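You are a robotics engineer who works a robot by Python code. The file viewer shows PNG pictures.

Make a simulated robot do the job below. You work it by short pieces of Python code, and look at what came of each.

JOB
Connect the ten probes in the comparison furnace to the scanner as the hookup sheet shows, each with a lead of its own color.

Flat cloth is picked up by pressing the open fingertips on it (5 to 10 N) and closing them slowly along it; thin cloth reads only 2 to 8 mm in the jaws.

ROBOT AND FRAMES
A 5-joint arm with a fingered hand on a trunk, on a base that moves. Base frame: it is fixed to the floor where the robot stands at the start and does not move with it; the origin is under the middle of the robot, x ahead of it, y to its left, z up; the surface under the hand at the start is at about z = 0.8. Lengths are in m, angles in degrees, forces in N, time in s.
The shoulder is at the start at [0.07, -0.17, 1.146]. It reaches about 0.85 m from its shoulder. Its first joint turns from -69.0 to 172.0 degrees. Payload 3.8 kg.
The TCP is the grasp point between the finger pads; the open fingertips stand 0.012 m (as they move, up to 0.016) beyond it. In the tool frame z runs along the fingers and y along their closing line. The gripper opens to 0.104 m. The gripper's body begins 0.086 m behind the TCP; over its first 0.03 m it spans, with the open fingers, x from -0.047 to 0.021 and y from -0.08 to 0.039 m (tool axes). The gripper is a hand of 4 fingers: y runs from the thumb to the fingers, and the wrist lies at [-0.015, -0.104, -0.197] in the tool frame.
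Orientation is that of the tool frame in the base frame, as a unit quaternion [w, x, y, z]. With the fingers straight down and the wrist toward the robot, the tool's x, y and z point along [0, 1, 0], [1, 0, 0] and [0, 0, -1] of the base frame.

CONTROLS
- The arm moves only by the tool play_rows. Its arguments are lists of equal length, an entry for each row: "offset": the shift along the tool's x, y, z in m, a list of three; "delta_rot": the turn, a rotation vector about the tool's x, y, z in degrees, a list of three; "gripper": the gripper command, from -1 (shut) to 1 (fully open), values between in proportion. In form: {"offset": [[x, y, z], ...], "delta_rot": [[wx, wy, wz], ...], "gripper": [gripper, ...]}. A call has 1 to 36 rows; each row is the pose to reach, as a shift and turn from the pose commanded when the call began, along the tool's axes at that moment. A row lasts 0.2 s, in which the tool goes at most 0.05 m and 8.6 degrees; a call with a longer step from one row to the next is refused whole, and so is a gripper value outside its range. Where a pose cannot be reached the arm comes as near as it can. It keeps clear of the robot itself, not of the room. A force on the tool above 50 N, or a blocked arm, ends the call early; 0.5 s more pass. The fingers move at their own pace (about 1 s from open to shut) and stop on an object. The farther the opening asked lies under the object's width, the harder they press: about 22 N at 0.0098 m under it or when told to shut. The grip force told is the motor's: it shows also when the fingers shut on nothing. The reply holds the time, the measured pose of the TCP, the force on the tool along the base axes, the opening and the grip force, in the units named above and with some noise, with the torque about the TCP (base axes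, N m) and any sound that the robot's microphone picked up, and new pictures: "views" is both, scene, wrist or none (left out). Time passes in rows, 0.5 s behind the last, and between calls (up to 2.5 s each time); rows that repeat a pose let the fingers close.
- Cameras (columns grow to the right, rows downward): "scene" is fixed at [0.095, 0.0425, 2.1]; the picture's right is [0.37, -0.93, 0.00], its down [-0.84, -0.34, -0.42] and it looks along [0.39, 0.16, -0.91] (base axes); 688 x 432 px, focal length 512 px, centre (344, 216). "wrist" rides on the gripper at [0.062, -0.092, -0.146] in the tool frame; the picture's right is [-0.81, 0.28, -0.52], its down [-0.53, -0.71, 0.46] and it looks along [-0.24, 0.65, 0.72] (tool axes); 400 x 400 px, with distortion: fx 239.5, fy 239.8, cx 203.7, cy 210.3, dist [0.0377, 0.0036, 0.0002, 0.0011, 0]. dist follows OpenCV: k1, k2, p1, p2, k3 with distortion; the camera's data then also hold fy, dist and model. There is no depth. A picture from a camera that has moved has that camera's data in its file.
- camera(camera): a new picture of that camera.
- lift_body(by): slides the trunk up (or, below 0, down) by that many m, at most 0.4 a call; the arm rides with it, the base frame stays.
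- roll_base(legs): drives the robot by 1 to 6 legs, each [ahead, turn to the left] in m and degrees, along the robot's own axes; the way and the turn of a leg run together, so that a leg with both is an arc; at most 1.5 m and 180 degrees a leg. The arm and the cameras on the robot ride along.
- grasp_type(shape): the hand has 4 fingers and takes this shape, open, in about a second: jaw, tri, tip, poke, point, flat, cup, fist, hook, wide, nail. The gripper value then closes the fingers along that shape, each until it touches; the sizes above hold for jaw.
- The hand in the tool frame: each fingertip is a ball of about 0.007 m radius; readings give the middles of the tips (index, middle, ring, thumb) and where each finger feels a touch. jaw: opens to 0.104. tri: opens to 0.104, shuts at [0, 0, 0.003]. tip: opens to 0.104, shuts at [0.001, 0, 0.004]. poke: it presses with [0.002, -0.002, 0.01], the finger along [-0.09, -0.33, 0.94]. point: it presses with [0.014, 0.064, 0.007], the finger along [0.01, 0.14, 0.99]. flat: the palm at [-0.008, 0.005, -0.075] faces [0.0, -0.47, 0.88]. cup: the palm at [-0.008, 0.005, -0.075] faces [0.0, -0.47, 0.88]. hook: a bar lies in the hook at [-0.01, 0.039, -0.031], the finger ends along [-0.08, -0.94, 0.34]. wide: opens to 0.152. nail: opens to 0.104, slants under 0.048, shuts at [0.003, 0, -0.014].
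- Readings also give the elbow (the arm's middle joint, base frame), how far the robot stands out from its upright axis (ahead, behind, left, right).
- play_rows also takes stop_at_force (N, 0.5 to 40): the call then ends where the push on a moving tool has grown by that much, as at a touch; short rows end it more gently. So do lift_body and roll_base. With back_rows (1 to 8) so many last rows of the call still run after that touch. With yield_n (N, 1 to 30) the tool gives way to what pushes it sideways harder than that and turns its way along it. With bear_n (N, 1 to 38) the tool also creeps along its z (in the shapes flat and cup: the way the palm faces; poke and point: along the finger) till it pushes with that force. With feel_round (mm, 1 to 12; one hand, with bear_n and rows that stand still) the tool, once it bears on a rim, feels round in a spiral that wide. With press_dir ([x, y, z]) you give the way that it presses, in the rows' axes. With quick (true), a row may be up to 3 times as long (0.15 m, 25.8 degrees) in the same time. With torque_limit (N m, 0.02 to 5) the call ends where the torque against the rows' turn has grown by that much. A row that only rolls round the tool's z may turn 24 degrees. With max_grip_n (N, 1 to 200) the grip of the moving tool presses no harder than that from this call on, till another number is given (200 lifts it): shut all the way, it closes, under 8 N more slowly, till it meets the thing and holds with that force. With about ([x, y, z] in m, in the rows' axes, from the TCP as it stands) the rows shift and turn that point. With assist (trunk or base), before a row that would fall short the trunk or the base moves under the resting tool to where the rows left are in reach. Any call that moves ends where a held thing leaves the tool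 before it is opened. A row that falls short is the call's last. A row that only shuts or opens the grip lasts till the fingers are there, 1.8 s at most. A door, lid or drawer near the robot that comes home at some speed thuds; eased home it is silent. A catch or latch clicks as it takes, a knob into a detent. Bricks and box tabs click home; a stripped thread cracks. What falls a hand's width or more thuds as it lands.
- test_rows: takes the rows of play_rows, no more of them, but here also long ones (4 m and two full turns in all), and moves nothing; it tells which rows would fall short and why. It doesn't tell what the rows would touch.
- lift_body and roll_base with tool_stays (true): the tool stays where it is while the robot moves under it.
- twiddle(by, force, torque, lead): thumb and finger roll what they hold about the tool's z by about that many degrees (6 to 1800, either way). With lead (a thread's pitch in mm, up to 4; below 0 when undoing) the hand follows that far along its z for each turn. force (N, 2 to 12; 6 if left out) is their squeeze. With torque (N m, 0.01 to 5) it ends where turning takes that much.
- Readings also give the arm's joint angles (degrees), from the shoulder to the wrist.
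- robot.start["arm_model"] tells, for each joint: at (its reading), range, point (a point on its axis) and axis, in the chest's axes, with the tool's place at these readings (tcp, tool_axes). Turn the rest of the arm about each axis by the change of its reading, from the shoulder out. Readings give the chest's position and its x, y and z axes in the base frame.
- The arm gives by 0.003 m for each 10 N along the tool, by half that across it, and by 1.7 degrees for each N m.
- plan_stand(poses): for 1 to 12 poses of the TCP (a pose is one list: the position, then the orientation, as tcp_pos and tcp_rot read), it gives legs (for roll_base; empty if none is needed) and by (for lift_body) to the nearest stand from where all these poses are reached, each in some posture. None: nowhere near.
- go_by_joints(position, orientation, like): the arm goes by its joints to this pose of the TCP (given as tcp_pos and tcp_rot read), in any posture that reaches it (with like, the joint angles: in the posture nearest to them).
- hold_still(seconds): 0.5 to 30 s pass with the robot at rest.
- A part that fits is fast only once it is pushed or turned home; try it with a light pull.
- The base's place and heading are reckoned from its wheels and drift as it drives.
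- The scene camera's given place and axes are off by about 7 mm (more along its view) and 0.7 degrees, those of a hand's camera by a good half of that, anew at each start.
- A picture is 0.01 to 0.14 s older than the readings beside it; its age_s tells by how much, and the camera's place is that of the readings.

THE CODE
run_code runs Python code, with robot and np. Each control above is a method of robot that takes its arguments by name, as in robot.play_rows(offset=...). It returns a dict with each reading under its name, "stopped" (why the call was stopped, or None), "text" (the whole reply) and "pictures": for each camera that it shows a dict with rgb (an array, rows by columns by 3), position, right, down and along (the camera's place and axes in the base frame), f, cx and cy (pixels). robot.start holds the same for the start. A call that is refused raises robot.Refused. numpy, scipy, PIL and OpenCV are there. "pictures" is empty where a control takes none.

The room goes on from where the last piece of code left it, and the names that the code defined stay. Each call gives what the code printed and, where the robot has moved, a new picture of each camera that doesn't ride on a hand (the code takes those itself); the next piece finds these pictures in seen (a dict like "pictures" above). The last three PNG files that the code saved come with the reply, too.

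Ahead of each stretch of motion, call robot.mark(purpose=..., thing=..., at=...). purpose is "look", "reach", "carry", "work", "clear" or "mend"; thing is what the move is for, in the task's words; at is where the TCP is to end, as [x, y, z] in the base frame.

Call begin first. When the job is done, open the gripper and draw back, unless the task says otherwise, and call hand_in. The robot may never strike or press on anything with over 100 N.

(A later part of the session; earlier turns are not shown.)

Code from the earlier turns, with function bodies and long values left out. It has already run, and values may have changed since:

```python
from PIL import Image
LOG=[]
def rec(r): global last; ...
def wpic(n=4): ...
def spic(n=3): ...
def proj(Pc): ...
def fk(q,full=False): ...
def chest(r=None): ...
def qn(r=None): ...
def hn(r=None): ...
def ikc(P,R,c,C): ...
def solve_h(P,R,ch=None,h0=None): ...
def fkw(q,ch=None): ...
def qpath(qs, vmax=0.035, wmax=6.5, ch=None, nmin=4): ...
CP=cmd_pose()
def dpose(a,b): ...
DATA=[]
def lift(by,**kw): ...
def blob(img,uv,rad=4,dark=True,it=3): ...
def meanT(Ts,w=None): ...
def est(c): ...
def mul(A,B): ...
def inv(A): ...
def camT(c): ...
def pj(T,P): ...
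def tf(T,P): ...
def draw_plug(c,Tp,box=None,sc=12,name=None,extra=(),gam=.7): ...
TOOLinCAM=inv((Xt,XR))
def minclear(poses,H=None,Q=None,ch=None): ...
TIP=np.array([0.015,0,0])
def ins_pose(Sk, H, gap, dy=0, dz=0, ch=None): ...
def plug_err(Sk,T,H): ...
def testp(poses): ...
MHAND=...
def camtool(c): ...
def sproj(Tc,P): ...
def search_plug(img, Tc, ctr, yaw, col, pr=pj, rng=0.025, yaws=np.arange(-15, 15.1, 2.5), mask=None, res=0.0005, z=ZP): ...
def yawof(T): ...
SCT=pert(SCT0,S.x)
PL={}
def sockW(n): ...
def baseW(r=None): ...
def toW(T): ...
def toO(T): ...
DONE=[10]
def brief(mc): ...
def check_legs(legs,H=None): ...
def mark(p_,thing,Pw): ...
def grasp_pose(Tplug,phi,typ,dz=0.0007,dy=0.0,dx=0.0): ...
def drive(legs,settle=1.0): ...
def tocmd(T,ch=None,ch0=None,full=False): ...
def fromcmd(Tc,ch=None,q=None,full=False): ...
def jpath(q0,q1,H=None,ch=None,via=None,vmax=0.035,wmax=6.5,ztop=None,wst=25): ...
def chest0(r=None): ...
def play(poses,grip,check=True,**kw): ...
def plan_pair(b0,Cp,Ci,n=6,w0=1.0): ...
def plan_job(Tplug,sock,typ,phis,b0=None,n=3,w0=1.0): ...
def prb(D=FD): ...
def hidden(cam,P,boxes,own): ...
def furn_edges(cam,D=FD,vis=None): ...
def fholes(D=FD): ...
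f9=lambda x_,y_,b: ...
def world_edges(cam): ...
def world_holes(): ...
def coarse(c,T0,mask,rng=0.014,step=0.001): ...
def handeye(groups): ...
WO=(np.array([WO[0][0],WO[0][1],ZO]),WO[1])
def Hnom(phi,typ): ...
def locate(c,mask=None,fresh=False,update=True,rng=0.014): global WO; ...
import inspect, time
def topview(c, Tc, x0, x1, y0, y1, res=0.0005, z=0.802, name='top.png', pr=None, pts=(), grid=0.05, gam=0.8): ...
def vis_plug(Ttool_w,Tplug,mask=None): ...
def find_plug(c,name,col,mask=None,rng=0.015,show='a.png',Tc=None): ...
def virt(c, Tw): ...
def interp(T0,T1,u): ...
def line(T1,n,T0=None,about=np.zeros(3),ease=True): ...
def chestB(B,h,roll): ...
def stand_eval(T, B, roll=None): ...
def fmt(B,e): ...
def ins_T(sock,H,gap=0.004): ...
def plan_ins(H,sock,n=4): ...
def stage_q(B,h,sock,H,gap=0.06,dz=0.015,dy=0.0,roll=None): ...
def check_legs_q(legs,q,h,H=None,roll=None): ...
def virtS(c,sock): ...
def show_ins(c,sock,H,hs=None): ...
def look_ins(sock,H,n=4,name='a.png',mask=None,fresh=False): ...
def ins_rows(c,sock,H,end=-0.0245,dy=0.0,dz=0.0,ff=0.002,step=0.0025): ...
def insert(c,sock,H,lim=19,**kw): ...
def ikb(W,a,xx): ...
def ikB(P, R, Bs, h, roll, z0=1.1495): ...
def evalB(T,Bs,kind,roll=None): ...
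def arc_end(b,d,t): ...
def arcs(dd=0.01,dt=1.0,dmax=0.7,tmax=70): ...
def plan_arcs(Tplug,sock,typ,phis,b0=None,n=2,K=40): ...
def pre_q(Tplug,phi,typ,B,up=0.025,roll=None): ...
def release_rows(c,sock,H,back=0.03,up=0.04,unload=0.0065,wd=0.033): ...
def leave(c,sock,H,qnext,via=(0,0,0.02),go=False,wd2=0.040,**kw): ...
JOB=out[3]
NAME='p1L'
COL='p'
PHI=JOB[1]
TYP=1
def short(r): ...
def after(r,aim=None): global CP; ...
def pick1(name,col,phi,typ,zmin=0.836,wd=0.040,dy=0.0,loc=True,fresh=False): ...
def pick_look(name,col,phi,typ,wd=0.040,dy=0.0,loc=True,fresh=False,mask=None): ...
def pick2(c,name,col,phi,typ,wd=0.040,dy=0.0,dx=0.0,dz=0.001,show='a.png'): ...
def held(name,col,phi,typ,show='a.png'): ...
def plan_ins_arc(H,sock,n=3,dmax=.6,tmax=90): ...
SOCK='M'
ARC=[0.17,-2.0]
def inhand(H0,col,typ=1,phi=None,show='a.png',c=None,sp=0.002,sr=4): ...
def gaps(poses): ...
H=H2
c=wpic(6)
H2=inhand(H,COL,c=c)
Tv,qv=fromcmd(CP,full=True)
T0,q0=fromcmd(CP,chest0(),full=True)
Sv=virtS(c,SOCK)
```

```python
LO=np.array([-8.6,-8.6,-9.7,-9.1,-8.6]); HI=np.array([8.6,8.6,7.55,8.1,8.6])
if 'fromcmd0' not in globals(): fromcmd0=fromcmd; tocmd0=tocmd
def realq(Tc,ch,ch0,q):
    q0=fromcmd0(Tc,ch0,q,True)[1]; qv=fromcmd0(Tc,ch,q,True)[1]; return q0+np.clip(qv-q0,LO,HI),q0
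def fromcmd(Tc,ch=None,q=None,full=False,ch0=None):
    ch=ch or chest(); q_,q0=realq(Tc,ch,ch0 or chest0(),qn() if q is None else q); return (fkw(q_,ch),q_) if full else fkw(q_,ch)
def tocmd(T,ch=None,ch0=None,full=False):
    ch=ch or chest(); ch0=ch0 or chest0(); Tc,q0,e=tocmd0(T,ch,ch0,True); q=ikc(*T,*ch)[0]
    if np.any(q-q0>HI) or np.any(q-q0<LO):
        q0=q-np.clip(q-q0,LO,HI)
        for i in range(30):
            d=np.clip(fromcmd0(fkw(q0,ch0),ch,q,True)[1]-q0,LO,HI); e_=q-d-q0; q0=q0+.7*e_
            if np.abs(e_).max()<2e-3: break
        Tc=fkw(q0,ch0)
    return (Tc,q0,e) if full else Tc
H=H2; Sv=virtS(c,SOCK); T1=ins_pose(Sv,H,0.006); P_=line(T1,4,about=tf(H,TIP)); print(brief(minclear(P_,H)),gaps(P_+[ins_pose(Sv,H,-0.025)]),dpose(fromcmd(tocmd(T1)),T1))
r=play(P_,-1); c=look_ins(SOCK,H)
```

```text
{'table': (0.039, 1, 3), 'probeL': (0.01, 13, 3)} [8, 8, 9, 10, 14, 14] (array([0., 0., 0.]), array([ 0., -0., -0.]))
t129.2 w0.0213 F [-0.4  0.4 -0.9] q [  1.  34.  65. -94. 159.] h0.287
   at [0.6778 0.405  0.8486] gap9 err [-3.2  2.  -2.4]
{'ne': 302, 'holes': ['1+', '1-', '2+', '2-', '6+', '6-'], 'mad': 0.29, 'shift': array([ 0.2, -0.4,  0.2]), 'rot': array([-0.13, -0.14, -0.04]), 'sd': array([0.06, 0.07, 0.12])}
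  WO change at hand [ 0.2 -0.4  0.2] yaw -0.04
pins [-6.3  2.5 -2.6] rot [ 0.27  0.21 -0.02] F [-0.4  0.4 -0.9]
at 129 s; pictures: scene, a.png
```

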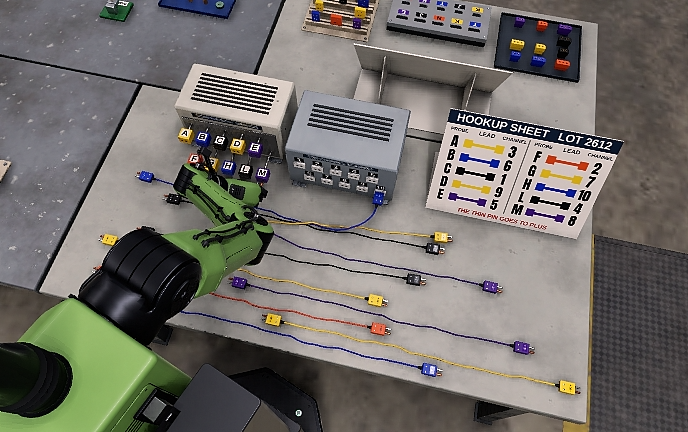

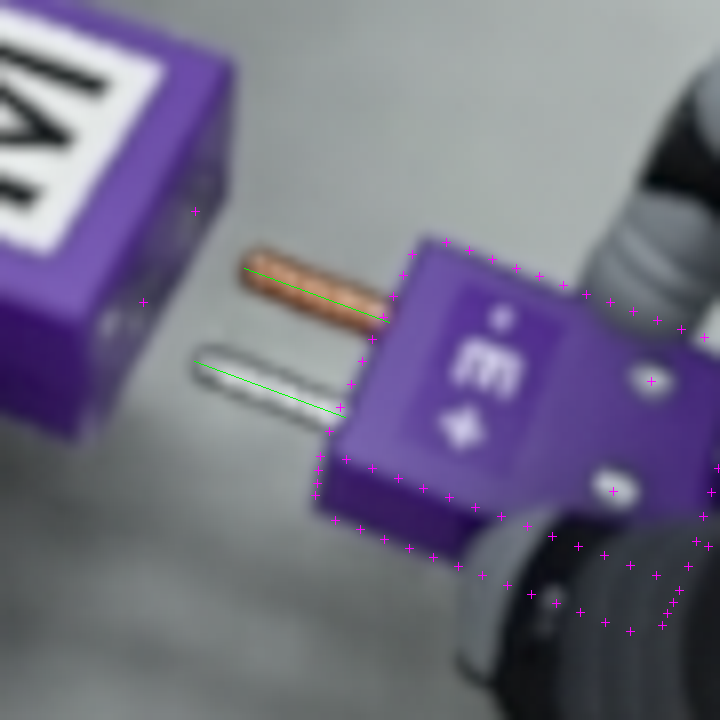

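```python
def ins_rows(c,sock,H,end=-0.0245,dy=0.0,dz=0.0,ff=0.002,step=0.0025):
    Sv=virtS(c,sock); T0=fromcmd(CP); e0=plug_err(Sv,T0,H)[0]; g0=-e0[0]; ga=min(g0-0.002,0.0015)
    gs=np.r_[(g0+ga)/2,ga,np.linspace(ga,end,int(np.ceil((ga-end)/step))+1)[1:]]
    return [ins_pose(Sv,H,g_,dy,dz+ff*np.clip((-g_-0.004)/0.018,0,1)) for g_ in gs],Sv
mark('work','purple plug into probe M',ins_T(SOCK,H,-0.015)[0])
r=insert(c,SOCK,H,dy=0.0,dz=0.0003); c=look_ins(SOCK,H)
```

```text
t132.5 w0.0228 F [-12.9   0.8   4.5] q [  5.  35.  58. -91. 156.] h0.287 HEARD snap
   at [0.7049 0.403  0.8531] gap14 err [-6.9  3.3 -2.4]
F [-12.9   0.8   4.5] cmd gap [0.0252 0.0059 0.0044]
code23:14: RuntimeWarning: invalid value encountered in scalar divide
  u,v=(Wt*U).sum()/Wt.sum(),(Wt*V).sum()/Wt.sum()
Traceback (most recent call last):
  File "code73", line 9, in locate
    T=loc_edges(c,T0,world_edges,world_holes(),mask,sp=0.002 if fresh else 0.001,sr=0.4 if fresh else 0.2,srch=(2.5,1.5,1.2)); c['Tw']=T
  File "code40", line 9, in loc_edges
    ob={k:v for k,v in find_holes(c,T,pts,tol=sh,**hk).items() if not mask[int(round(v[1])),int(round(v[0]))]}
                       ~~~~~~~~~~^^^^^^^^^^^^^^^^^^^^^
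  File "code29", line 15, in find_holes
    b=blob(G,uv,rad,True)
  File "code23", line 10, in blob
    rr=np.hypot(U-u,V-v); pk=I[rr<rad*.7].max(); bg=np.median(I[(rr>rad*.8)&(rr<=rad)])
                             ~~~~~~~~~~~~~~~~^^
ValueError: zero-size array to reduction operation maximum which has no identity
at 132 s; pictures: scene
```

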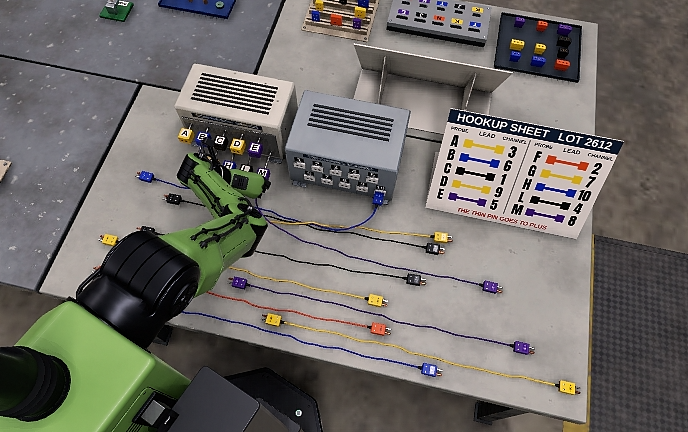

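```python
if 'blob0' not in globals(): blob0=blob
def blob(*a,**k):
    try:
        with np.errstate(all='ignore'): return blob0(*a,**k)
    except Exception: return (-99,-99,0,0)
```

```text
at 132 s; pictures: none, as the robot has not moved
```

```python
def blob(*a,**k):
    try:
        with np.errstate(all='ignore'): return blob0(*a,**k)
    except Exception: return np.array([np.nan]*2)
c=look_ins(SOCK,H); DONE.append('M')
prev=None
for r_ in LOG:
    if 'chest axes' not in r_: continue
    b=np.array(r_['robot x, y, heading']); C=chest(r_)[1]
    if prev is not None:
        d=b[:2]-prev[0][:2]; fw=d@[np.cos(np.radians(b[2])),np.sin(np.radians(b[2]))]
        if np.linalg.norm(d)>.015 or abs(b[2]-prev[0][2])>1.5 or abs(C[2,1]-prev[1])>.002:
            p_,R_,el,W,_=fk(qn(r_),True); print('t%.1f fw%.2f turn%.0f h%.2f roll %.3f -> %.3f'%(r_['clock'],fw,b[2]-prev[0][2],hn(r_),prev[1],C[2,1]),'y el,W,tcp',el[1].round(2),W[1].round(2),p_[1].round(2))
    prev=(b,C[2,1])
```

```text
{'ne': 306, 'holes': ['1+'], 'mad': 0.31, 'shift': array([-0. , -0.5,  0.4]), 'rot': array([-0.21, -0.11,  0.04]), 'sd': array([0.07, 0.06, 0.11])}
  WO change at hand [-0.  -0.5  0.4] yaw 0.04
pins [20.3  0.6  2.2] rot [-0.22  0.11 -0.11] F [-12.9   0.8   4.5]
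t12.1 fw0.07 turn74 h0.22 roll -0.000 -> 0.023 y el,W,tcp -0.17 -0.17 -0.15
t55.5 fw0.00 turn0 h0.27 roll 0.020 -> 0.022 y el,W,tcp -0.49 -0.5 -0.54
t62.0 fw0.36 turn-12 h0.27 roll 0.022 -> 0.039 y el,W,tcp -0.49 -0.48 -0.53
t64.7 fw0.05 turn-7 h0.27 roll 0.039 -> 0.037 y el,W,tcp -0.49 -0.48 -0.53
t78.0 fw-0.09 turn2 h0.27 roll 0.037 -> 0.030 y el,W,tcp -0.47 -0.46 -0.47
t97.5 fw-0.00 turn27 h0.28 roll 0.030 -> 0.014 y el,W,tcp -0.35 -0.41 -0.53
t111.7 fw-0.28 turn-2 h0.28 roll 0.014 -> 0.039 y el,W,tcp -0.41 -0.39 -0.47
t127.1 fw0.17 turn-2 h0.29 roll 0.039 -> 0.025 y el,W,tcp -0.36 -0.42 -0.54
t132.5 fw0.00 turn0 h0.29 roll 0.026 -> 0.023 y el,W,tcp -0.37 -0.47 -0.59
at 132 s; pictures: a.png
```

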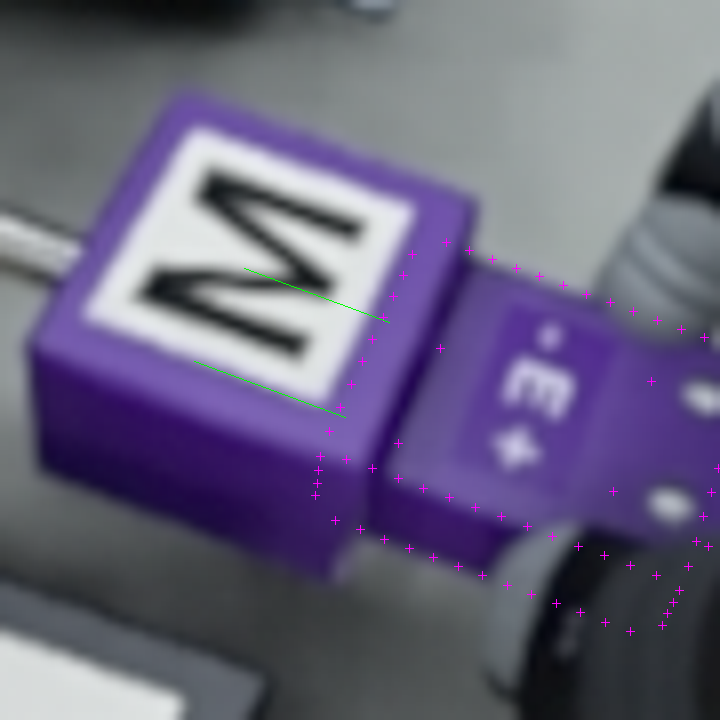

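```python
src=inspect.getsource(evalB).replace("M=np.abs(lam)*np.linalg.norm(gp,axis=1);","M=np.sqrt((np.abs(lam)*np.linalg.norm(gp,axis=1))**2+(.007*np.clip(q[:,2]-q0[:,2]-7.5,0,None))**2+(.0035*np.clip(q0[:,3]-q[:,3]-9,0,None))**2);")
src=src.replace("roll=ROLL if roll is None else roll;","roll=RL[kind] if roll is None else roll;").replace("np.clip(M-.014,0,None)*1500+np.clip(M-.021,0,None)*6000","np.clip(M-.016,0,None)*1000+np.clip(M-.024,0,None)*6000")
RL={'pick':0.039,'ins':0.03}; EVSRC=src; exec(src)
def plan_arcs(Tplug,sock,typ,phis,b0=None,n=2,K=30):
    b0=baseW() if b0 is None else b0; D,T_,cm=arcs(); D2,T2,cm2=arcs(.02,1.5,.6,90); out=[]
    for phi in phis:
        Hn=Hnom(phi,typ); Tp=mul(Tplug,inv(Hn)); Ti=ins_T(sock,Hn,-0.012); Bs=arc_end(b0,D,T_); c_,hp=evalB(Tp,Bs,'pick'); c_=c_+cm; res=[]; taken=[]
        for i in np.argsort(c_)[:3000]:
            if not np.isfinite(c_[i]) or len(taken)>=K: break
            if any(abs(D[i]-D[k])<.045 and abs(T_[i]-T_[k])<4.5 for k in taken): continue
            taken.append(i); B2=arc_end(Bs[i],D2,T2); c2,hi=evalB(Ti,B2,'ins'); dh=np.nan_to_num(hi-hp[i]); c2=c2+cm2+np.clip(.05-dh,0,None)*200+np.clip(dh-.15,0,None)*100; j=c2.argmin()
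            if np.isfinite(c2[j]): res.append((c_[i]+c2[j],phi,[D[i],T_[i]],Bs[i],[D2[j],T2[j]],B2[j]))
        for x in sorted(res,key=lambda x:x[0])[:n]:
            print(len(out),'c%.0f phi%d'%x[:2],'arc',np.round(x[2],2),fmt(x[3],stand_eval(Tp,x[3],RL['pick'])),'\n      arc',np.round(x[4],2),fmt(x[5],stand_eval(Ti,x[5],RL['ins']))); out.append(x)
    return out
def fmt(B,e): return '%s h%.3f M%.0f q%s Dx%.1f Sl%.1f'%(np.round(B,2).tolist(),e['h'],e['M']*1e3,e['q'].round(0).astype(int).tolist(),e['Dx'],e['Sl']) if e else str(B)
def survey(names,show=True,s=None,box=(0.28,0.80,-0.55,0.9),rng=0.03):
    s=spic(4) if s is None else s
    for n_,g in names.items():
        g=g or (*tf(PL[n_],[-.017,0,0])[:2],yawof(PL[n_])); T,sc=search_plug(s,SCT,np.array(g[:2]),g[2],n_[0],pr=sproj,rng=rng,yaws=np.arange(-25,25.1,2.5))
        print(n_,'score %.2f'%sc,tf(T,[-.017,0,0])[:2].round(3),'yaw %.0f'%yawof(T)); PL[n_]=T
    if show: topview(s,SCT,*box,res=0.001,pr=sproj,name='a.png',grid=0.1,z=0.806,pts=[tf(PL[n_],[-.017,0,0])[:2] for n_ in names])
survey({'k1L':None,'b1L':(0.687,0.745,90)}); out=plan_arcs(PL['k1L'],'L',1,(16,22,28))
```

```text
k1L score 0.71 [0.635 0.636] yaw 90
b1L score 0.79 [0.686 0.74 ] yaw 88
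0 c56 phi16 arc [0.14 2.  ] [0.08, 0.46, 73.9] h0.142 M16 q[-39, 58, 119, -69, 122] Dx1.1 Sl-1.1 
      arc [  0.  -13.5] [0.08, 0.46, 60.4] h0.263 M22 q[-1, 34, 78, -102, 149] Dx0.1 Sl-1.0
1 c57 phi16 arc [0.11 7.  ] [0.07, 0.43, 78.9] h0.164 M16 q[-40, 59, 113, -66, 126] Dx1.0 Sl-1.1 
      arc [  0.04 -19.5 ] [0.08, 0.47, 59.4] h0.259 M21 q[-2, 34, 79, -102, 149] Dx0.1 Sl-1.0
2 c54 phi22 arc [0.11 1.  ] [0.08, 0.43, 72.9] h0.125 M14 q[-35, 58, 119, -66, 122] Dx1.0 Sl-1.0 
      arc [ 0.  -7.5] [0.08, 0.43, 65.4] h0.258 M21 q[-4, 36, 79, -101, 158] Dx0.3 Sl-1.1
3 c54 phi22 arc [0.07 6.  ] [0.06, 0.39, 77.9] h0.148 M16 q[-34, 57, 112, -63, 124] Dx1.0 Sl-1.0 
      arc [  0.06 -15.  ] [0.08, 0.45, 62.9] h0.241 M18 q[-6, 36, 85, -104, 156] Dx0.3 Sl-1.2
4 c49 phi28 arc [ 0.11 -5.  ] [0.08, 0.43, 66.9] h0.097 M15 q[-27, 52, 122, -66, 112] Dx1.1 Sl-1.0 
      arc [0. 0.] [0.08, 0.43, 66.9] h0.224 M16 q[-10, 39, 89, -106, 165] Dx0.5 Sl-1.3
5 c53 phi28 arc [0.07 0.  ] [0.06, 0.39, 71.9] h0.114 M16 q[-27, 53, 116, -63, 117] Dx1.0 Sl-1.0 
      arc [0. 0.] [0.06, 0.39, 71.9] h0.261 M22 q[-7, 37, 76, -98, 167] Dx0.3 Sl-1.3
at 132 s; pictures: a.png
```

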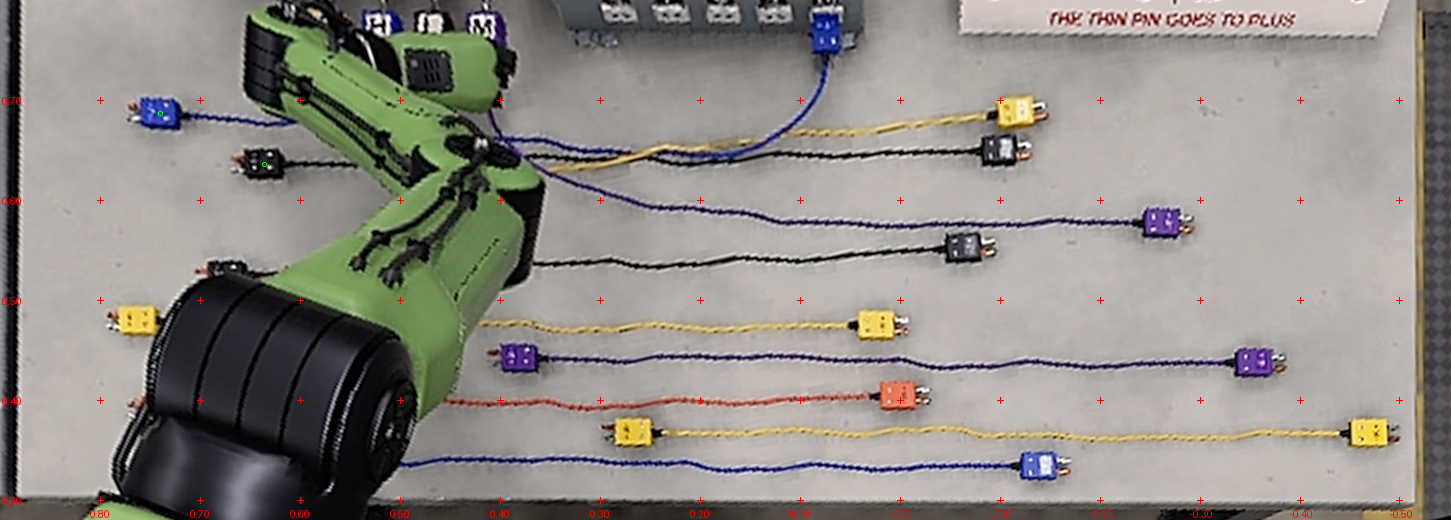

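```python
def plan_leave(c,sock,H,job,name,typ,roll=0.035,via=(0,0,0.02),**kw):
    global JOB,NAME,COL,PHI,TYP,LEAVE
    JOB=job; NAME=name; COL=name[0]; PHI=job[1]; TYP=typ
    qp,hp=pre_q(PL[name],PHI,typ,job[3],roll=roll); P_,G_=leave(c,sock,H,qp,via=via,**kw); print('gaps',gaps(P_)); legs=job[2] if np.ndim(job[2])==2 else [job[2]]
    check_legs_q(legs,qp,hn(),roll=roll); LEAVE=(P_,G_,legs)
def do_leave(what,nxt,fresh=True):
    P_,G_,legs=LEAVE; mark('clear',what,tf(WO,P_[4][0])); r=play(P_[:5],G_[:5],max_grip_n=18); c1=wpic(3)
    mark('reach',nxt,toW(grasp_pose(PL[NAME],PHI,TYP))[0])
    if not r['stopped']: r=play(P_[5:],G_[5:])
    if not r['stopped'] and np.abs(legs).sum()>0: r=drive(legs)
    c=wpic(4); Image.fromarray(np.hstack([c1['rgb'],c['rgb']]).astype(np.uint8)).resize((1200,600),Image.BICUBIC).save('b.png')
    if r['stopped']: return None
    try: locate(c,fresh=fresh)
    except Exception as e: print('locate failed',e)
    return c
plan_leave(c,SOCK,H,out[4],'k1L',1,roll=0.03)
```

```text
pre: h0.106 turn [ 0.68 -1.28 -0.22] q [-29.  56. 123. -65. 117.] clear {'table': (0.028, 1), 'probeL': (0.049, 2), 'plugs': (0.021, 5)}
release clear {'table': (0.044, 1, 0), 'probeL': (0.017, 0, 0), 'plugs': (-0.002, 0, 0)} 
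swing 17 [ -29.   37.   79. -104.  117.] [ -4.  56. 123. -65. 158.] {'plugs': (0.038, 0, 0)}
  path [[0.676, 0.405, 0.896], [0.676, 0.409, 0.9], [0.657, 0.45, 0.937], [0.628, 0.493, 0.977], [0.599, 0.538, 1.008], [0.574, 0.569, 1.026], [0.574, 0.569, 1.026]]
22 every row is in reach
gaps [7, 5, 8, 12, 13, 13, 11, 6, 6]
legs [[0.11, -5.0]] end [ 0.0817  0.4283 66.9037] hand [[0.58, 0.57, 1.02], [0.61, 0.6, 1.02], [0.64, 0.63, 1.02]] leg dist 0.457 max bx 0.082 clear {}
at 132 s; pictures: scene
```

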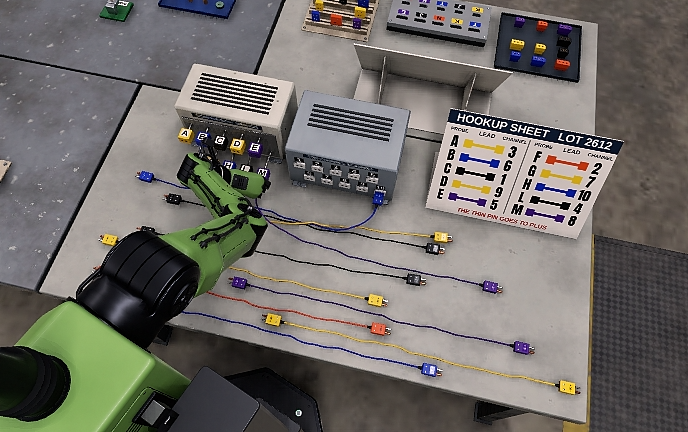

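```python
c=do_leave('purple plug in probe M','left plug of the black lead')
if c is not None: c=pick1(NAME,COL,PHI,TYP)
```

```text
t134.5 w0.0343 F [-0.3  0.1 -0.3] q [  -3.   36.   77. -104.  159.] h0.287
   at [0.6746 0.4048 0.8957] gap7 err [-1.4  0.1 -0.7]
t138.4 w0.0409 F [-0.7  0.4 -0.4] q [-28.  55. 123. -66. 117.] h0.287
   at [0.574  0.5715 1.026 ] gap8 err [ 0.1  2.4 -0.3]
t140.2 w0.0409 F [-0.  -0.8 -0.9] q [-30.  57. 122. -63. 119.] h0.287
   at [0.6311 0.6249 1.0235] gap5
  base [ 0.0801  0.4275 66.5037] roll 0.0155 pitch 0.0001 q [-30.   56.8 121.8 -63.2 118.7]
coarse [0. 0. 0.] 0
{'ne': 7, 'holes': [], 'mad': 0.23, 'shift': array([ 2.4, -0.2, -0.1]), 'rot': array([ 0.1 , -0.01, -0.02]), 'sd': array([1.53, 1.19, 1.59])}
  WO change at hand [ 2.4 -0.2 -0.1] yaw -0.02
h exact [(np.float64(0.121), array([-26.2,  48.3, 113.6, -57.2, 109.7]))] by -0.166
t143.7 w0.0409 F [0.  0.3 0.4] q [-30.  57. 122. -63. 119.] h0.121
   at [0.6322 0.6238 0.858 ] gap4 err [-1.4 -0.9  0.5]
{'ne': 101, 'holes': ['A+', 'A-'], 'mad': 0.16, 'shift': array([-0.3,  1.4,  2.8]), 'rot': array([-0.07,  1.31, -0.56]), 'sd': array([0.44, 0.37, 0.77])}
  WO change at hand [-0.3  1.4  2.8] yaw -0.56
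k1L score 0.36 mid [0.6304 0.6371 0.8064] yaw 91.3 moved [-5.   1.4  0. ] {'n': 29, 'ns': 0, 'rms': 0.11}
to go [ -1.9   2.4 -42.6] [-0.79  1.89  2.5 ] off-square [ 0.12 -0.27 -0.07] M6 {'table': (0.004, 1), 'probeL': (0.051, 2), 'plugs': (0.012, 6)}
at 144 s; pictures: scene, b.png, a.png
```

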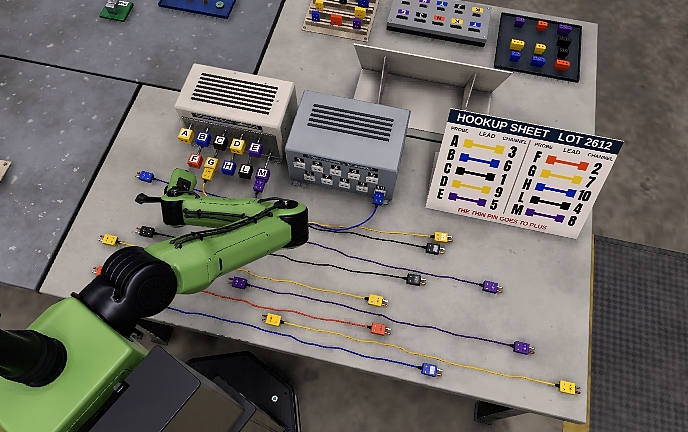

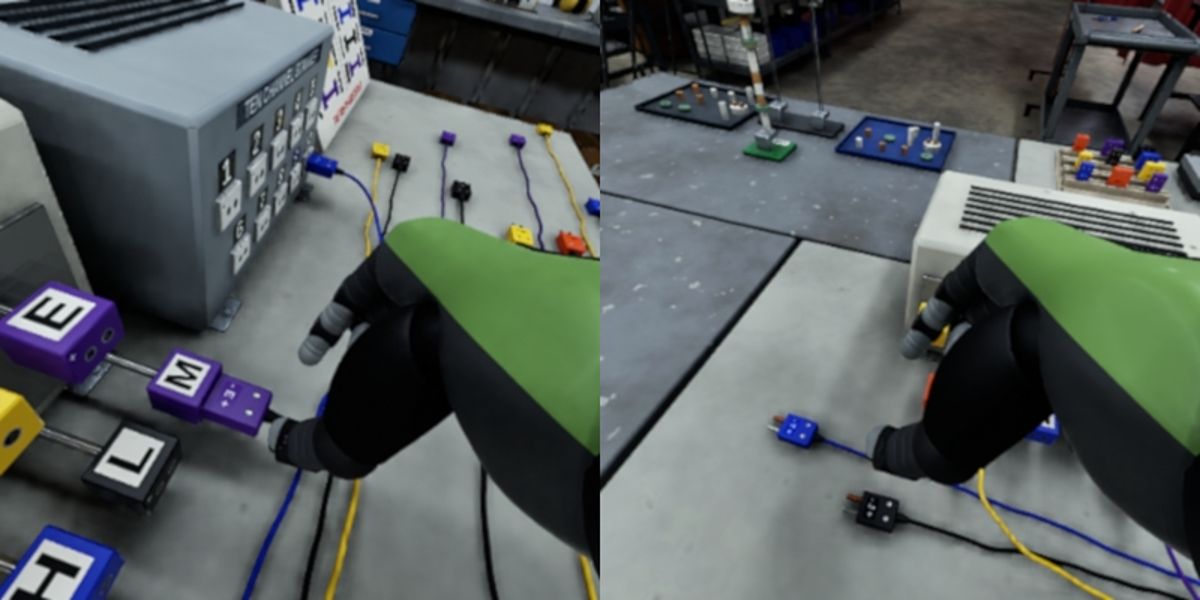

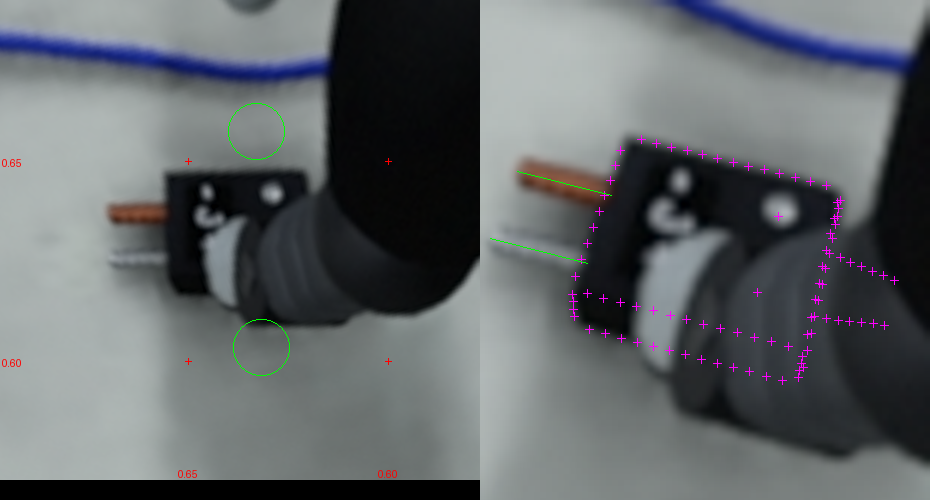

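```python
H=pick2(c,NAME,COL,PHI,TYP,dz=0.0005); print(last['finger_force'],last['fingertips'][0],last['fingertips'][3])
SOCK='L'; B=baseW(); roll=chest()[1][2,1]; print(fmt(B,stand_eval(ins_T(SOCK,H,-0.005),B,roll)))
```

```text
t148.3 w0.0221 F [0.3 0.2 1.8] q [-28.  49. 114. -56. 110.] h0.121
   at [0.6281 0.6248 0.8134] gap2 err [-3.2 -2.5 -1.5]
k1L score 0.45 mid [0.6272 0.6334 0.8064] yaw 90.0 moved [-3.2 -3.7  0. ] {'n': 31, 'ns': 2, 'rms': 0.3}
tool z 0.8139 in-hand offset [-0.4  0.6  0.6] rot [ 0.02 -0.03 -1.51] touch [[-0.0001, 0.0131, 0.0033], None, None, [0.0011, -0.0127, 0.0034]]
17.6 [-0.0001, 0.0175, 0.0027] [0.0015, -0.0169, 0.0037]
[0.08, 0.43, 65.93] h0.226 M7 q[-11, 39, 88, -102, 163] Dx0.4 Sl-1.3
at 148 s; pictures: scene, a.png
```

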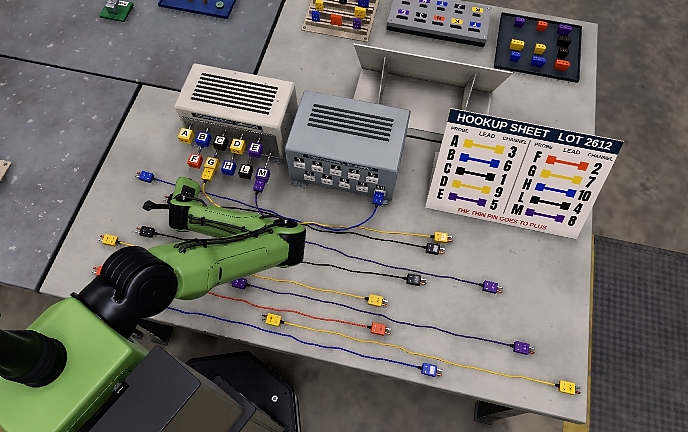

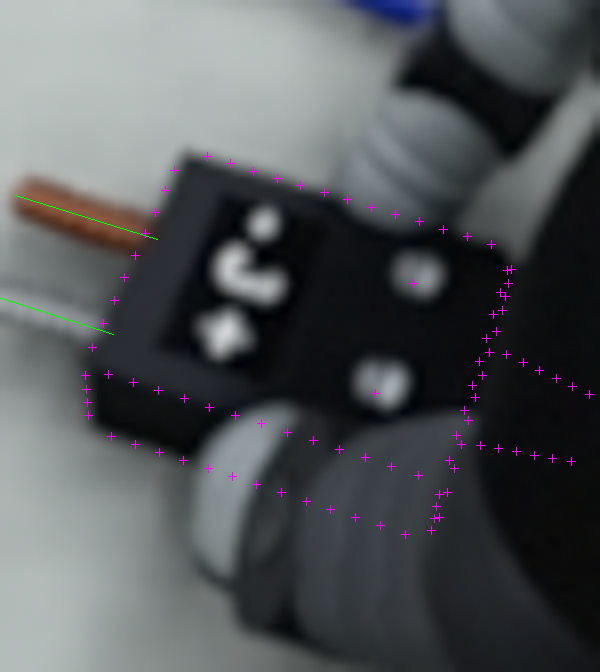

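```python
def plan_approach(sock,H,gap=0.010,sgap=0.035,sdz=0.02,via=(0,0,0.01),c=None):
    S=toO(sockW(sock)) if c is None else virtS(c,sock); Ts=ins_pose(S,H,sgap,dz=sdz); Te=ins_pose(S,H,gap,dz=0.0005); q0=fromcmd(CP,full=True)[1]; qs=ikc(*Ts,*chest())[0]; qe=ikc(*Te,*chest())[0]
    Q,_=jpath(q0,qs,H,via=np.array(via)); Q=qpath(np.r_[[q0],Q[1:-1:2],[qs,qe]]); P_=[fkw(q) for q in Q]; P_[-1]=Te
    print('rows',len(Q),Q.min(0).round(0),Q.max(0).round(0),'end rot',plug_err(S,Te,H)[1],brief(minclear(P_,H,Q)),'gaps',gaps(P_+[ins_pose(S,H,-0.024)]))
    print('  path',[tf(WO,T[0]).round(3).tolist() for T in P_[::max(1,len(P_)//5)]+P_[-1:]],testp(P_)); return P_
mark('carry','left plug of the black lead, to probe L',ins_T(SOCK,H,-0.015)[0])
r=lift(0.226-hn()); P_=plan_approach(SOCK,H)
```

```text
t150.1 w0.0220 F [ 0.3 -0.7 -0.2] q [-28.  49. 114. -56. 109.] h0.226
   at [0.6294 0.6263 0.9167] gap2 err [ 1.2  1.5 -1.8]
rows 17 [ -28.   37.   94. -111.  111.] [-14.  49. 116. -58. 167.] end rot [ 0.61  0.69 -0.06] {'table': (0.042, 0, 16), 'probeL': (0.016, 12, 16), 'plugs': (0.009, 0, 16)} gaps [6, 7, 8, 8, 7, 6, 4]
  path [[0.631, 0.622, 0.917], [0.637, 0.589, 0.911], [0.642, 0.551, 0.903], [0.648, 0.514, 0.892], [0.654, 0.477, 0.88], [0.668, 0.451, 0.86], [0.678, 0.453, 0.853]] every row is in reach
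at 150 s; pictures: scene
```

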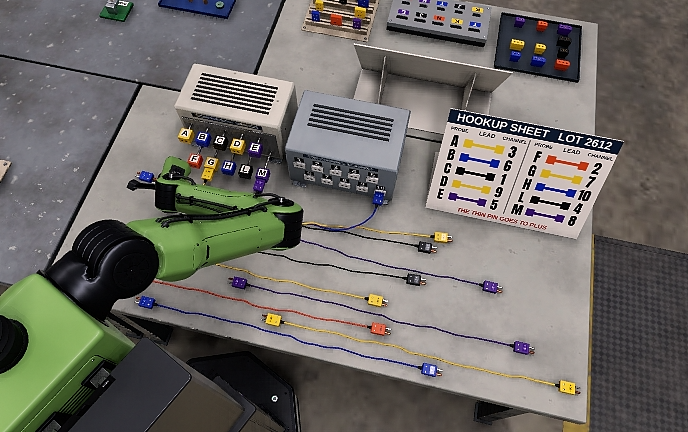

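```python
def look2(sock,H,col,typ=1,fresh=False,sp=0.001,sr=2.5):
    c=wpic(6); mk=MHAND if typ==1 else MHAND; locate(c,mk,fresh=fresh); H2=inhand(H,col,typ,c=c,show=None,sp=sp,sr=sr); Tc=c['Tw']; S=sockW(sock); Tt=mul(Tc,TOOLinCAM)
    for nm,h_ in(('old H',H),('new H',H2)): e=plug_err(S,Tt,h_); print(nm,'pins',(e[0]*1000).round(1),'rot',e[1])
    Tp=mul(TOOLinCAM,H2); ctr=proj(tf(Tp,[0.0,0,0])); box=(int(ctr[0])-45,int(ctr[1])-42,int(ctr[0])+45,int(ctr[1])+42)
    draw_plug(c,Tp,box=box,sc=7,name='a.png',extra=list(pj(Tc,[S[0]+[0,s_*.00555,0] for s_ in(1,-1)])))
    Sv=virtS(c,sock); print('square at end',plug_err(Sv,ins_pose(Sv,H2,-0.015),H2)[1],'h',[s_[0] for s_ in solve_h(*mul((tf(Sv,[0.01,0,0]),Sv[1]),inv(H2)))],'now %.3f'%hn())
    return c,H2
r=play(P_,-1); c,H2=look2(SOCK,H,COL,fresh=True)
```

```text
t154.3 w0.0220 F [ 0.7 -0.1  0. ] q [ -15.   37.   94. -104.  165.] h0.226
   at [0.6714 0.447  0.8509] gap11 err [-6.3 -5.9 -2.6]
coarse [2. 1. 0.] 10.4
{'ne': 345, 'holes': ['1+', '1-', '2-', '6+', 'D-'], 'mad': 0.25, 'shift': array([-2.2, -0.3, -0.5]), 'rot': array([-0.24, -0.18,  0.58]), 'sd': array([0.07, 0.05, 0.12])}
  WO change at hand [-0.2  0.7 -0.5] yaw 0.58
in-hand offset [-1.1  0.9  1.4] rot [0.63 0.18 1.17] {'n': 29, 'ns': 2, 'rms': 0.21} tips in plug frame [[-23.1, -18.3, 4.5], [-22.5, 16.8, 4.9]]
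old H pins [-15.1  -3.4  -3. ] rot [0.4  0.66 0.57]
new H pins [-15.9  -1.6  -2.3] rot [1.02 0.88 3.26]
square at end [ 0.14  0.13 -0.01] h [np.float64(0.226)] now 0.226
at 154 s; pictures: scene, a.png
```

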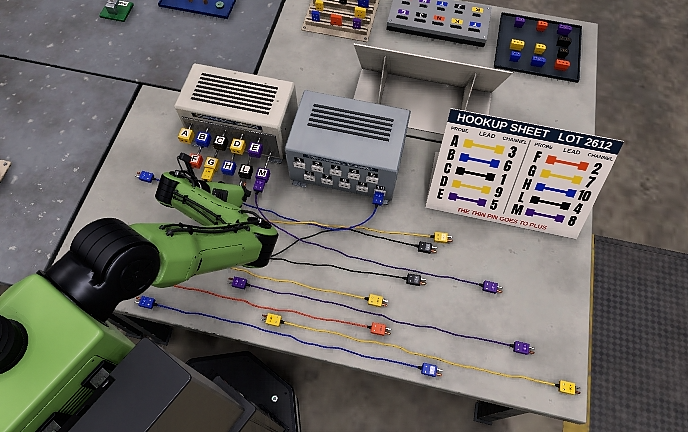

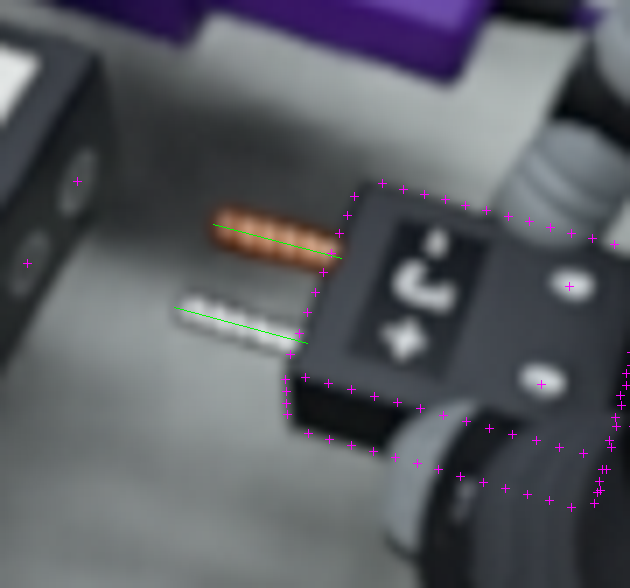

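```python
c,H2=look2(SOCK,H,COL); Tv,qv=fromcmd(CP,full=True); q0=fromcmd0(CP,chest0(),qn(),True)[1]; print('real-plan',(qn()-q0).round(1),'model-plan',(qv-q0).round(1),'cam-model',dpose(camtool(c),Tv),'roll',chest()[1][2,1]); print(ikc(*camtool(c),*chest()))
```

```text
{'ne': 343, 'holes': ['1+', '1-', '2-', '6+', 'D-'], 'mad': 0.25, 'shift': array([-0. ,  0. , -0.5]), 'rot': array([-0.23, -0.17,  0.  ]), 'sd': array([0.07, 0.05, 0.12])}
  WO change at hand [-0.   0.  -0.5] yaw 0.00
in-hand offset [-1.1  0.9  1.3] rot [0.74 0.02 1.15] {'n': 28, 'ns': 2, 'rms': 0.17} tips in plug frame [[-23.1, -18.3, 4.6], [-22.6, 16.8, 5.0]]
old H pins [-15.1  -3.4  -2.9] rot [0.41 0.67 0.58]
new H pins [-15.9  -1.6  -2.3] rot [1.14 0.73 3.24]
square at end [ 0.13  0.12 -0.01] h [np.float64(0.226)] now 0.226
real-plan [-2.3  0.2  3.9 -2.1  1.6] model-plan [-1.3  0.4  3.7 -2.7  1. ] cam-model (array([-0.0062, -0.0058, -0.0027]), array([0.05, 0.18, 0.  ])) roll 0.0155972997188877
(array([ -15.2278,   37.6284,   94.5358, -104.8509,  165.6297]), np.float64(0.3572352878695681))
at 154 s; pictures: a.png
```

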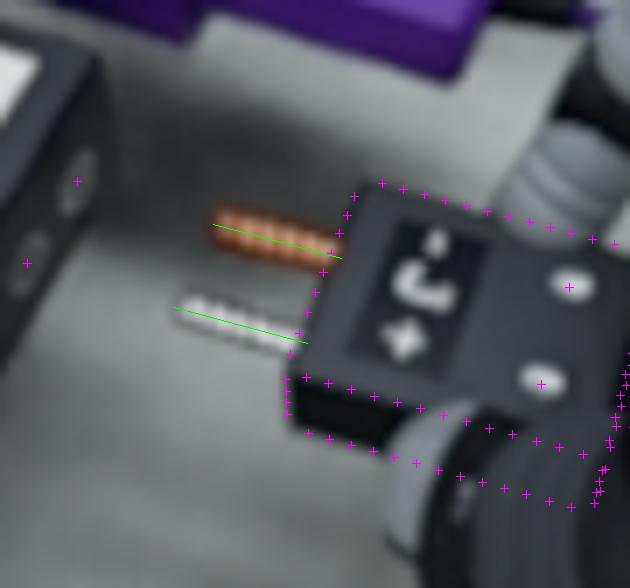

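```python
def approach(c,sock,H,gap=0.005,n=3,dy=0.,dz=0.):
    Sv=virtS(c,sock); P_=line(ins_pose(Sv,H,gap,dy,dz),n,about=tf(H,TIP)); print(brief(minclear(P_,H))); return play(P_,-1)
H=meanT([H,H2,H2]); r=approach(c,SOCK,H); c,H2=look2(SOCK,H,COL)
```

```text
{'table': (0.042, 0, 0), 'probeL': (0.006, 12, 2), 'plugs': (0.01, 0, 0)}
t155.4 w0.0220 F [-0.2 -1.  -1.5] q [ -12.   37.   91. -106.  165.] h0.226
   at [0.682  0.4517 0.8517] gap11 err [-5.9 -5.7 -4.2]
{'ne': 358, 'holes': ['1+', '1-', '6+', 'D-'], 'mad': 0.26, 'shift': array([-0.3,  0.1, -0.4]), 'rot': array([-0.24, -0.11,  0.02]), 'sd': array([0.07, 0.05, 0.11])}
  WO change at hand [-0.3  0.1 -0.4] yaw 0.02
in-hand offset [-1.5  1.4  2.1] rot [0.88 1.37 0.02] {'n': 29, 'ns': 2, 'rms': 0.36} tips in plug frame [[-22.4, -18.9, 3.7], [-22.6, 16.2, 4.0]]
old H pins [-5.9 -0.2 -0.5] rot [ 0.34  0.5  -0.06]
new H pins [-6.5  0.3 -0.2] rot [ 0.72  1.87 -0.32]
square at end [ 0.85  0.86 -0.05] h [np.float64(0.212)] now 0.226
at 155 s; pictures: scene, a.png
```

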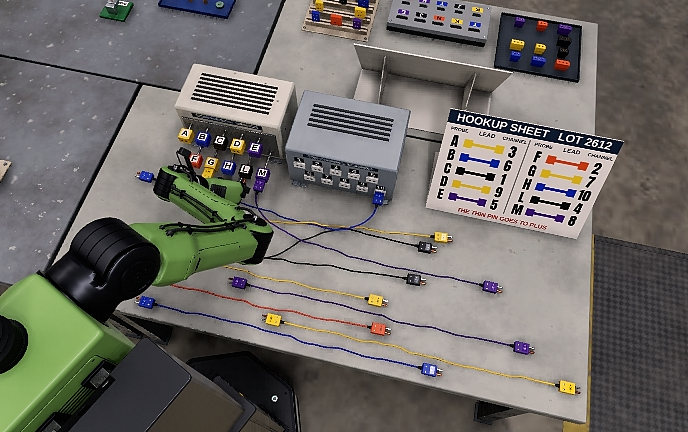

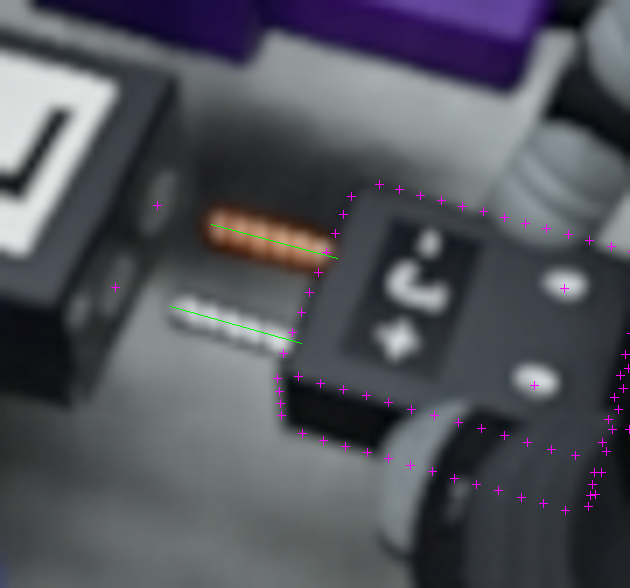

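```python
def seat_look(sock,H,typ=1):
    c=wpic(4)
    try: locate(c,MHAND)
    except Exception as e: print('locate failed',e); c['Tw']=mul(WO,camT(c))
    S=sockW(sock); Tp=mul(inv(c['Tw']),S); ctr=proj(tf(Tp,[-0.005,0,0])); box=(int(ctr[0])-45,int(ctr[1])-42,int(ctr[0])+45,int(ctr[1])+42)
    draw_plug(c,Tp,box=box,sc=6,name='b.png'); print('tool-based pins',(plug_err(S,mul(c['Tw'],TOOLinCAM),H)[0]*1e3).round(1)); return c
mark('work','black plug into probe L',ins_T(SOCK,H,-0.015)[0])
r=insert(c,SOCK,H,dz=0.0003); c=seat_look(SOCK,H)
if 'snap' in str(r.get('heard')):
    DONE.append(SOCK); survey({'b1L':None}); out=plan_arcs(PL['b1L'],'H',1,(22,28,34))
```

```text
t158.4 w0.0220 F [-13.4  -1.3  -0.6] q [  -9.   38.   86. -103.  163.] h0.226 HEARD snap
   at [0.7047 0.4528 0.8541] gap15 err [-13.2  -4.8  -4.1]
F [-13.4  -1.3  -0.6] cmd gap [ 0.0245 -0.0009  0.0028]
{'ne': 366, 'holes': ['D+', 'D-'], 'mad': 0.3, 'shift': array([ 0.4, -0.1, -0.8]), 'rot': array([-0.1 , -0.17,  0.03]), 'sd': array([0.08, 0.06, 0.11])}
  WO change at hand [ 0.4 -0.1 -0.8] yaw 0.03
tool-based pins [18.7 -0.   1.9]
b1L score 0.80 [0.686 0.739] yaw 88
0 c66 phi22 arc [ 0. 13.] [0.08, 0.43, 79.57] h0.178 M24 q[-16, 45, 96, -62, 109] Dx1.0 Sl-1.0 
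      arc [  0.  -10.5] [0.08, 0.43, 69.07] h0.250 M21 q[-1, 35, 78, -104, 159] Dx0.3 Sl-1.1
1 c67 phi22 arc [0. 3.] [0.08, 0.43, 69.57] h0.115 M25 q[-1, 35, 102, -73, 89] Dx1.1 Sl-0.9 
      arc [0. 0.] [0.08, 0.43, 69.57] h0.259 M22 q[-1, 35, 77, -103, 160] Dx0.3 Sl-1.1
2 c64 phi28 arc [ 0. 17.] [0.08, 0.43, 83.57] h0.150 M17 q[-31, 58, 102, -57, 133] Dx0.8 Sl-1.0 
      arc [  0. -12.] [0.08, 0.43, 71.57] h0.236 M17 q[-7, 38, 84, -105, 167] Dx0.5 Sl-1.2
3 c64 phi28 arc [ 0. 12.] [0.08, 0.43, 78.57] h0.149 M19 q[-20, 49, 101, -59, 117] Dx1.0 Sl-1.0 
      arc [ 0.  -7.5] [0.08, 0.43, 71.07] h0.228 M17 q[-7, 38, 85, -107, 166] Dx0.5 Sl-1.2
4 c69 phi34 arc [0. 0.] [0.08, 0.43, 66.57] h0.099 M23 q[-3, 35, 104, -62, 95] Dx1.1 Sl-0.8 
      arc [-0.16 16.5 ] [0.04, 0.27, 83.07] h0.170 M14 q[7, 43, 72, -110, 168] Dx-0.0 Sl-1.0
5 c77 phi34 arc [-0.05 10.  ] [0.06, 0.38, 76.57] h0.126 M20 q[-9, 44, 96, -56, 110] Dx0.9 Sl-0.9 
      arc [-0.12  7.5 ] [0.04, 0.26, 84.07] h0.170 M14 q[7, 43, 72, -111, 168] Dx0.0 Sl-1.0
at 158 s; pictures: scene, b.png, a.png
```

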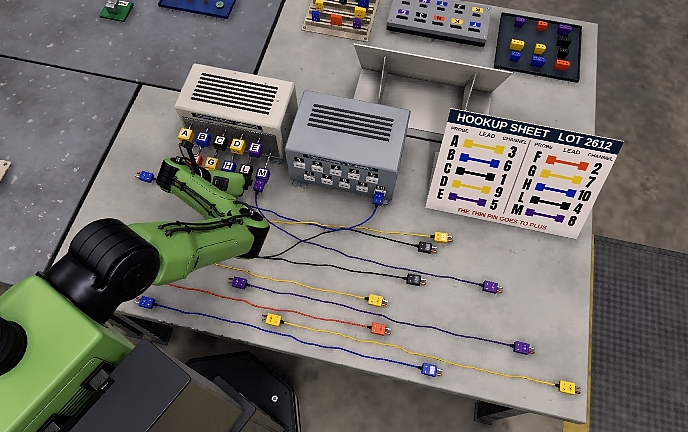

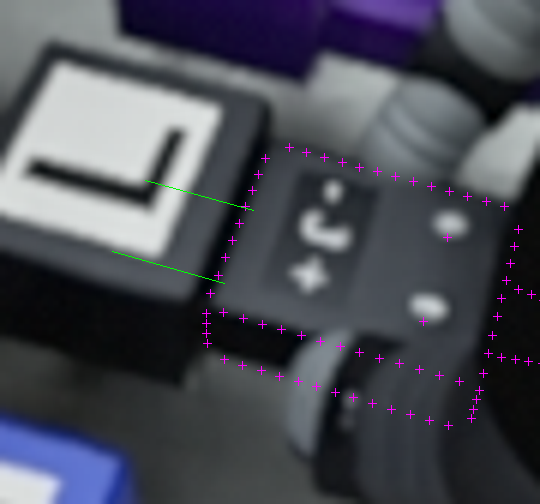

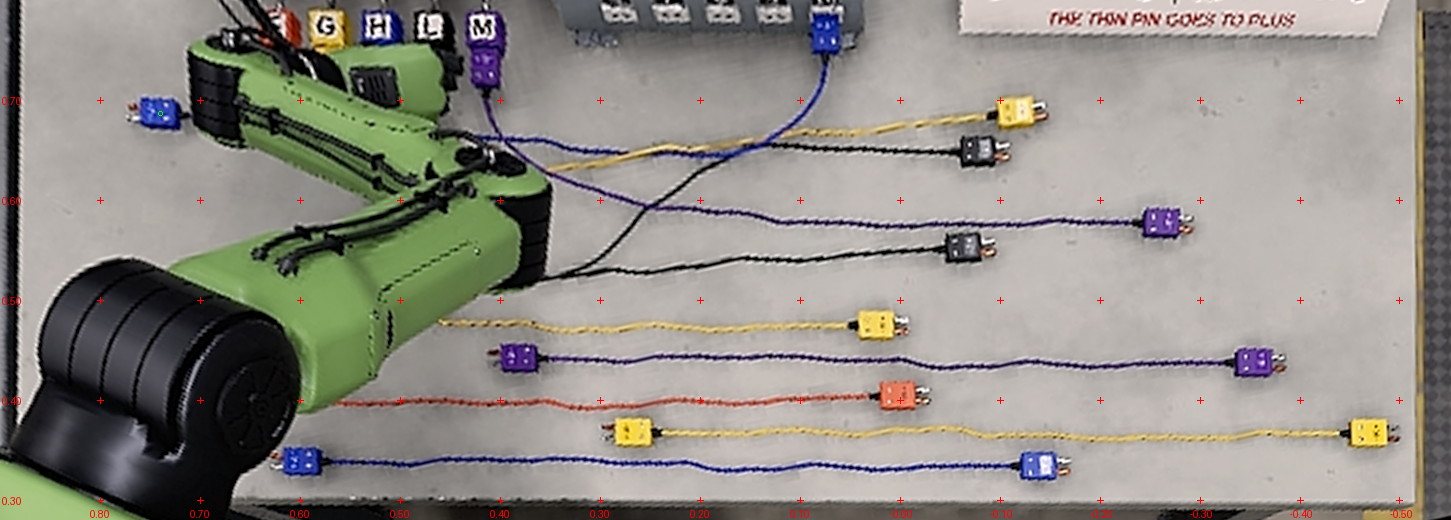

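```python
def same_stand(name,sock,typ,phis,B=None,roll=None):
    B=baseW() if B is None else B; roll=chest()[1][2,1] if roll is None else roll
    for phi in phis:
        Hn=Hnom(phi,typ); f=lambda e:'h%.3f M%.0f q%s Sl%.1f'%(e['h'],e['M']*1e3,e['q'].round(0).astype(int).tolist(),e['Sl']) if e else '-'
        print(phi,'pick',f(stand_eval(mul(PL[name],inv(Hn)),B,roll)),'| ins',f(stand_eval(ins_T(sock,Hn,-0.01),B,roll)))
same_stand('b1L','H',1,(14,18,22,25,28,31))
```

```text
14 pick h0.094 M10 q[8, 32, 97, -81, 76] Sl-0.7 | ins h0.285 M4 q[9, 32, 60, -96, 149] Sl-1.0
18 pick h0.117 M10 q[5, 31, 95, -73, 80] Sl-0.8 | ins h0.253 M5 q[4, 34, 71, -102, 152] Sl-1.0
22 pick h0.133 M10 q[3, 32, 93, -66, 83] Sl-0.7 | ins h0.217 M6 q[1, 36, 81, -107, 155] Sl-1.0
25 pick h0.140 M10 q[1, 32, 92, -61, 86] Sl-0.7 | ins h0.189 M7 q[-1, 38, 87, -111, 157] Sl-1.0
28 pick h0.144 M10 q[0, 32, 92, -57, 89] Sl-0.7 | ins -
31 pick h0.144 M9 q[-2, 33, 92, -54, 92] Sl-0.7 | ins -
at 158 s; pictures: none, as the robot has not moved
```

```python
plan_leave(c,SOCK,H,(0,20,[0.,0.],baseW()),'b1L',1,roll=chest()[1][2,1])
```

```text
pre: h0.127 turn [-0.28 -1.02 -0.56] q [  4.  33.  98. -74.  82.] clear {'table': (0.028, 1), 'probeU': (0.059, 6), 'probeL': (0.059, 6)}
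release clear {'table': (0.046, 1, 0), 'probeL': (0.011, 1, 0), 'plugs': (-0.003, 0, 0)} 
swing 16 [ -12.   33.   98. -113.   82.] [  4.  41. 106. -74. 163.] {'probeL': (0.054, 0, 0), 'plugs': (0.037, 0, 0)}
  path [[0.682, 0.457, 0.898], [0.682, 0.463, 0.899], [0.687, 0.533, 0.919], [0.688, 0.61, 0.936], [0.688, 0.688, 0.94], [0.687, 0.728, 0.94]]
21 every row is in reach
gaps [5, 6, 7, 8, 9, 9, 10, 9]
legs [[0.0, 0.0]] end [ 0.0805  0.4284 66.5749] hand [[0.69, 0.73, 0.94], [0.69, 0.73, 0.94], [0.69, 0.73, 0.94]] leg dist 0.458 max bx 0.081 clear {}
at 158 s; pictures: scene
```

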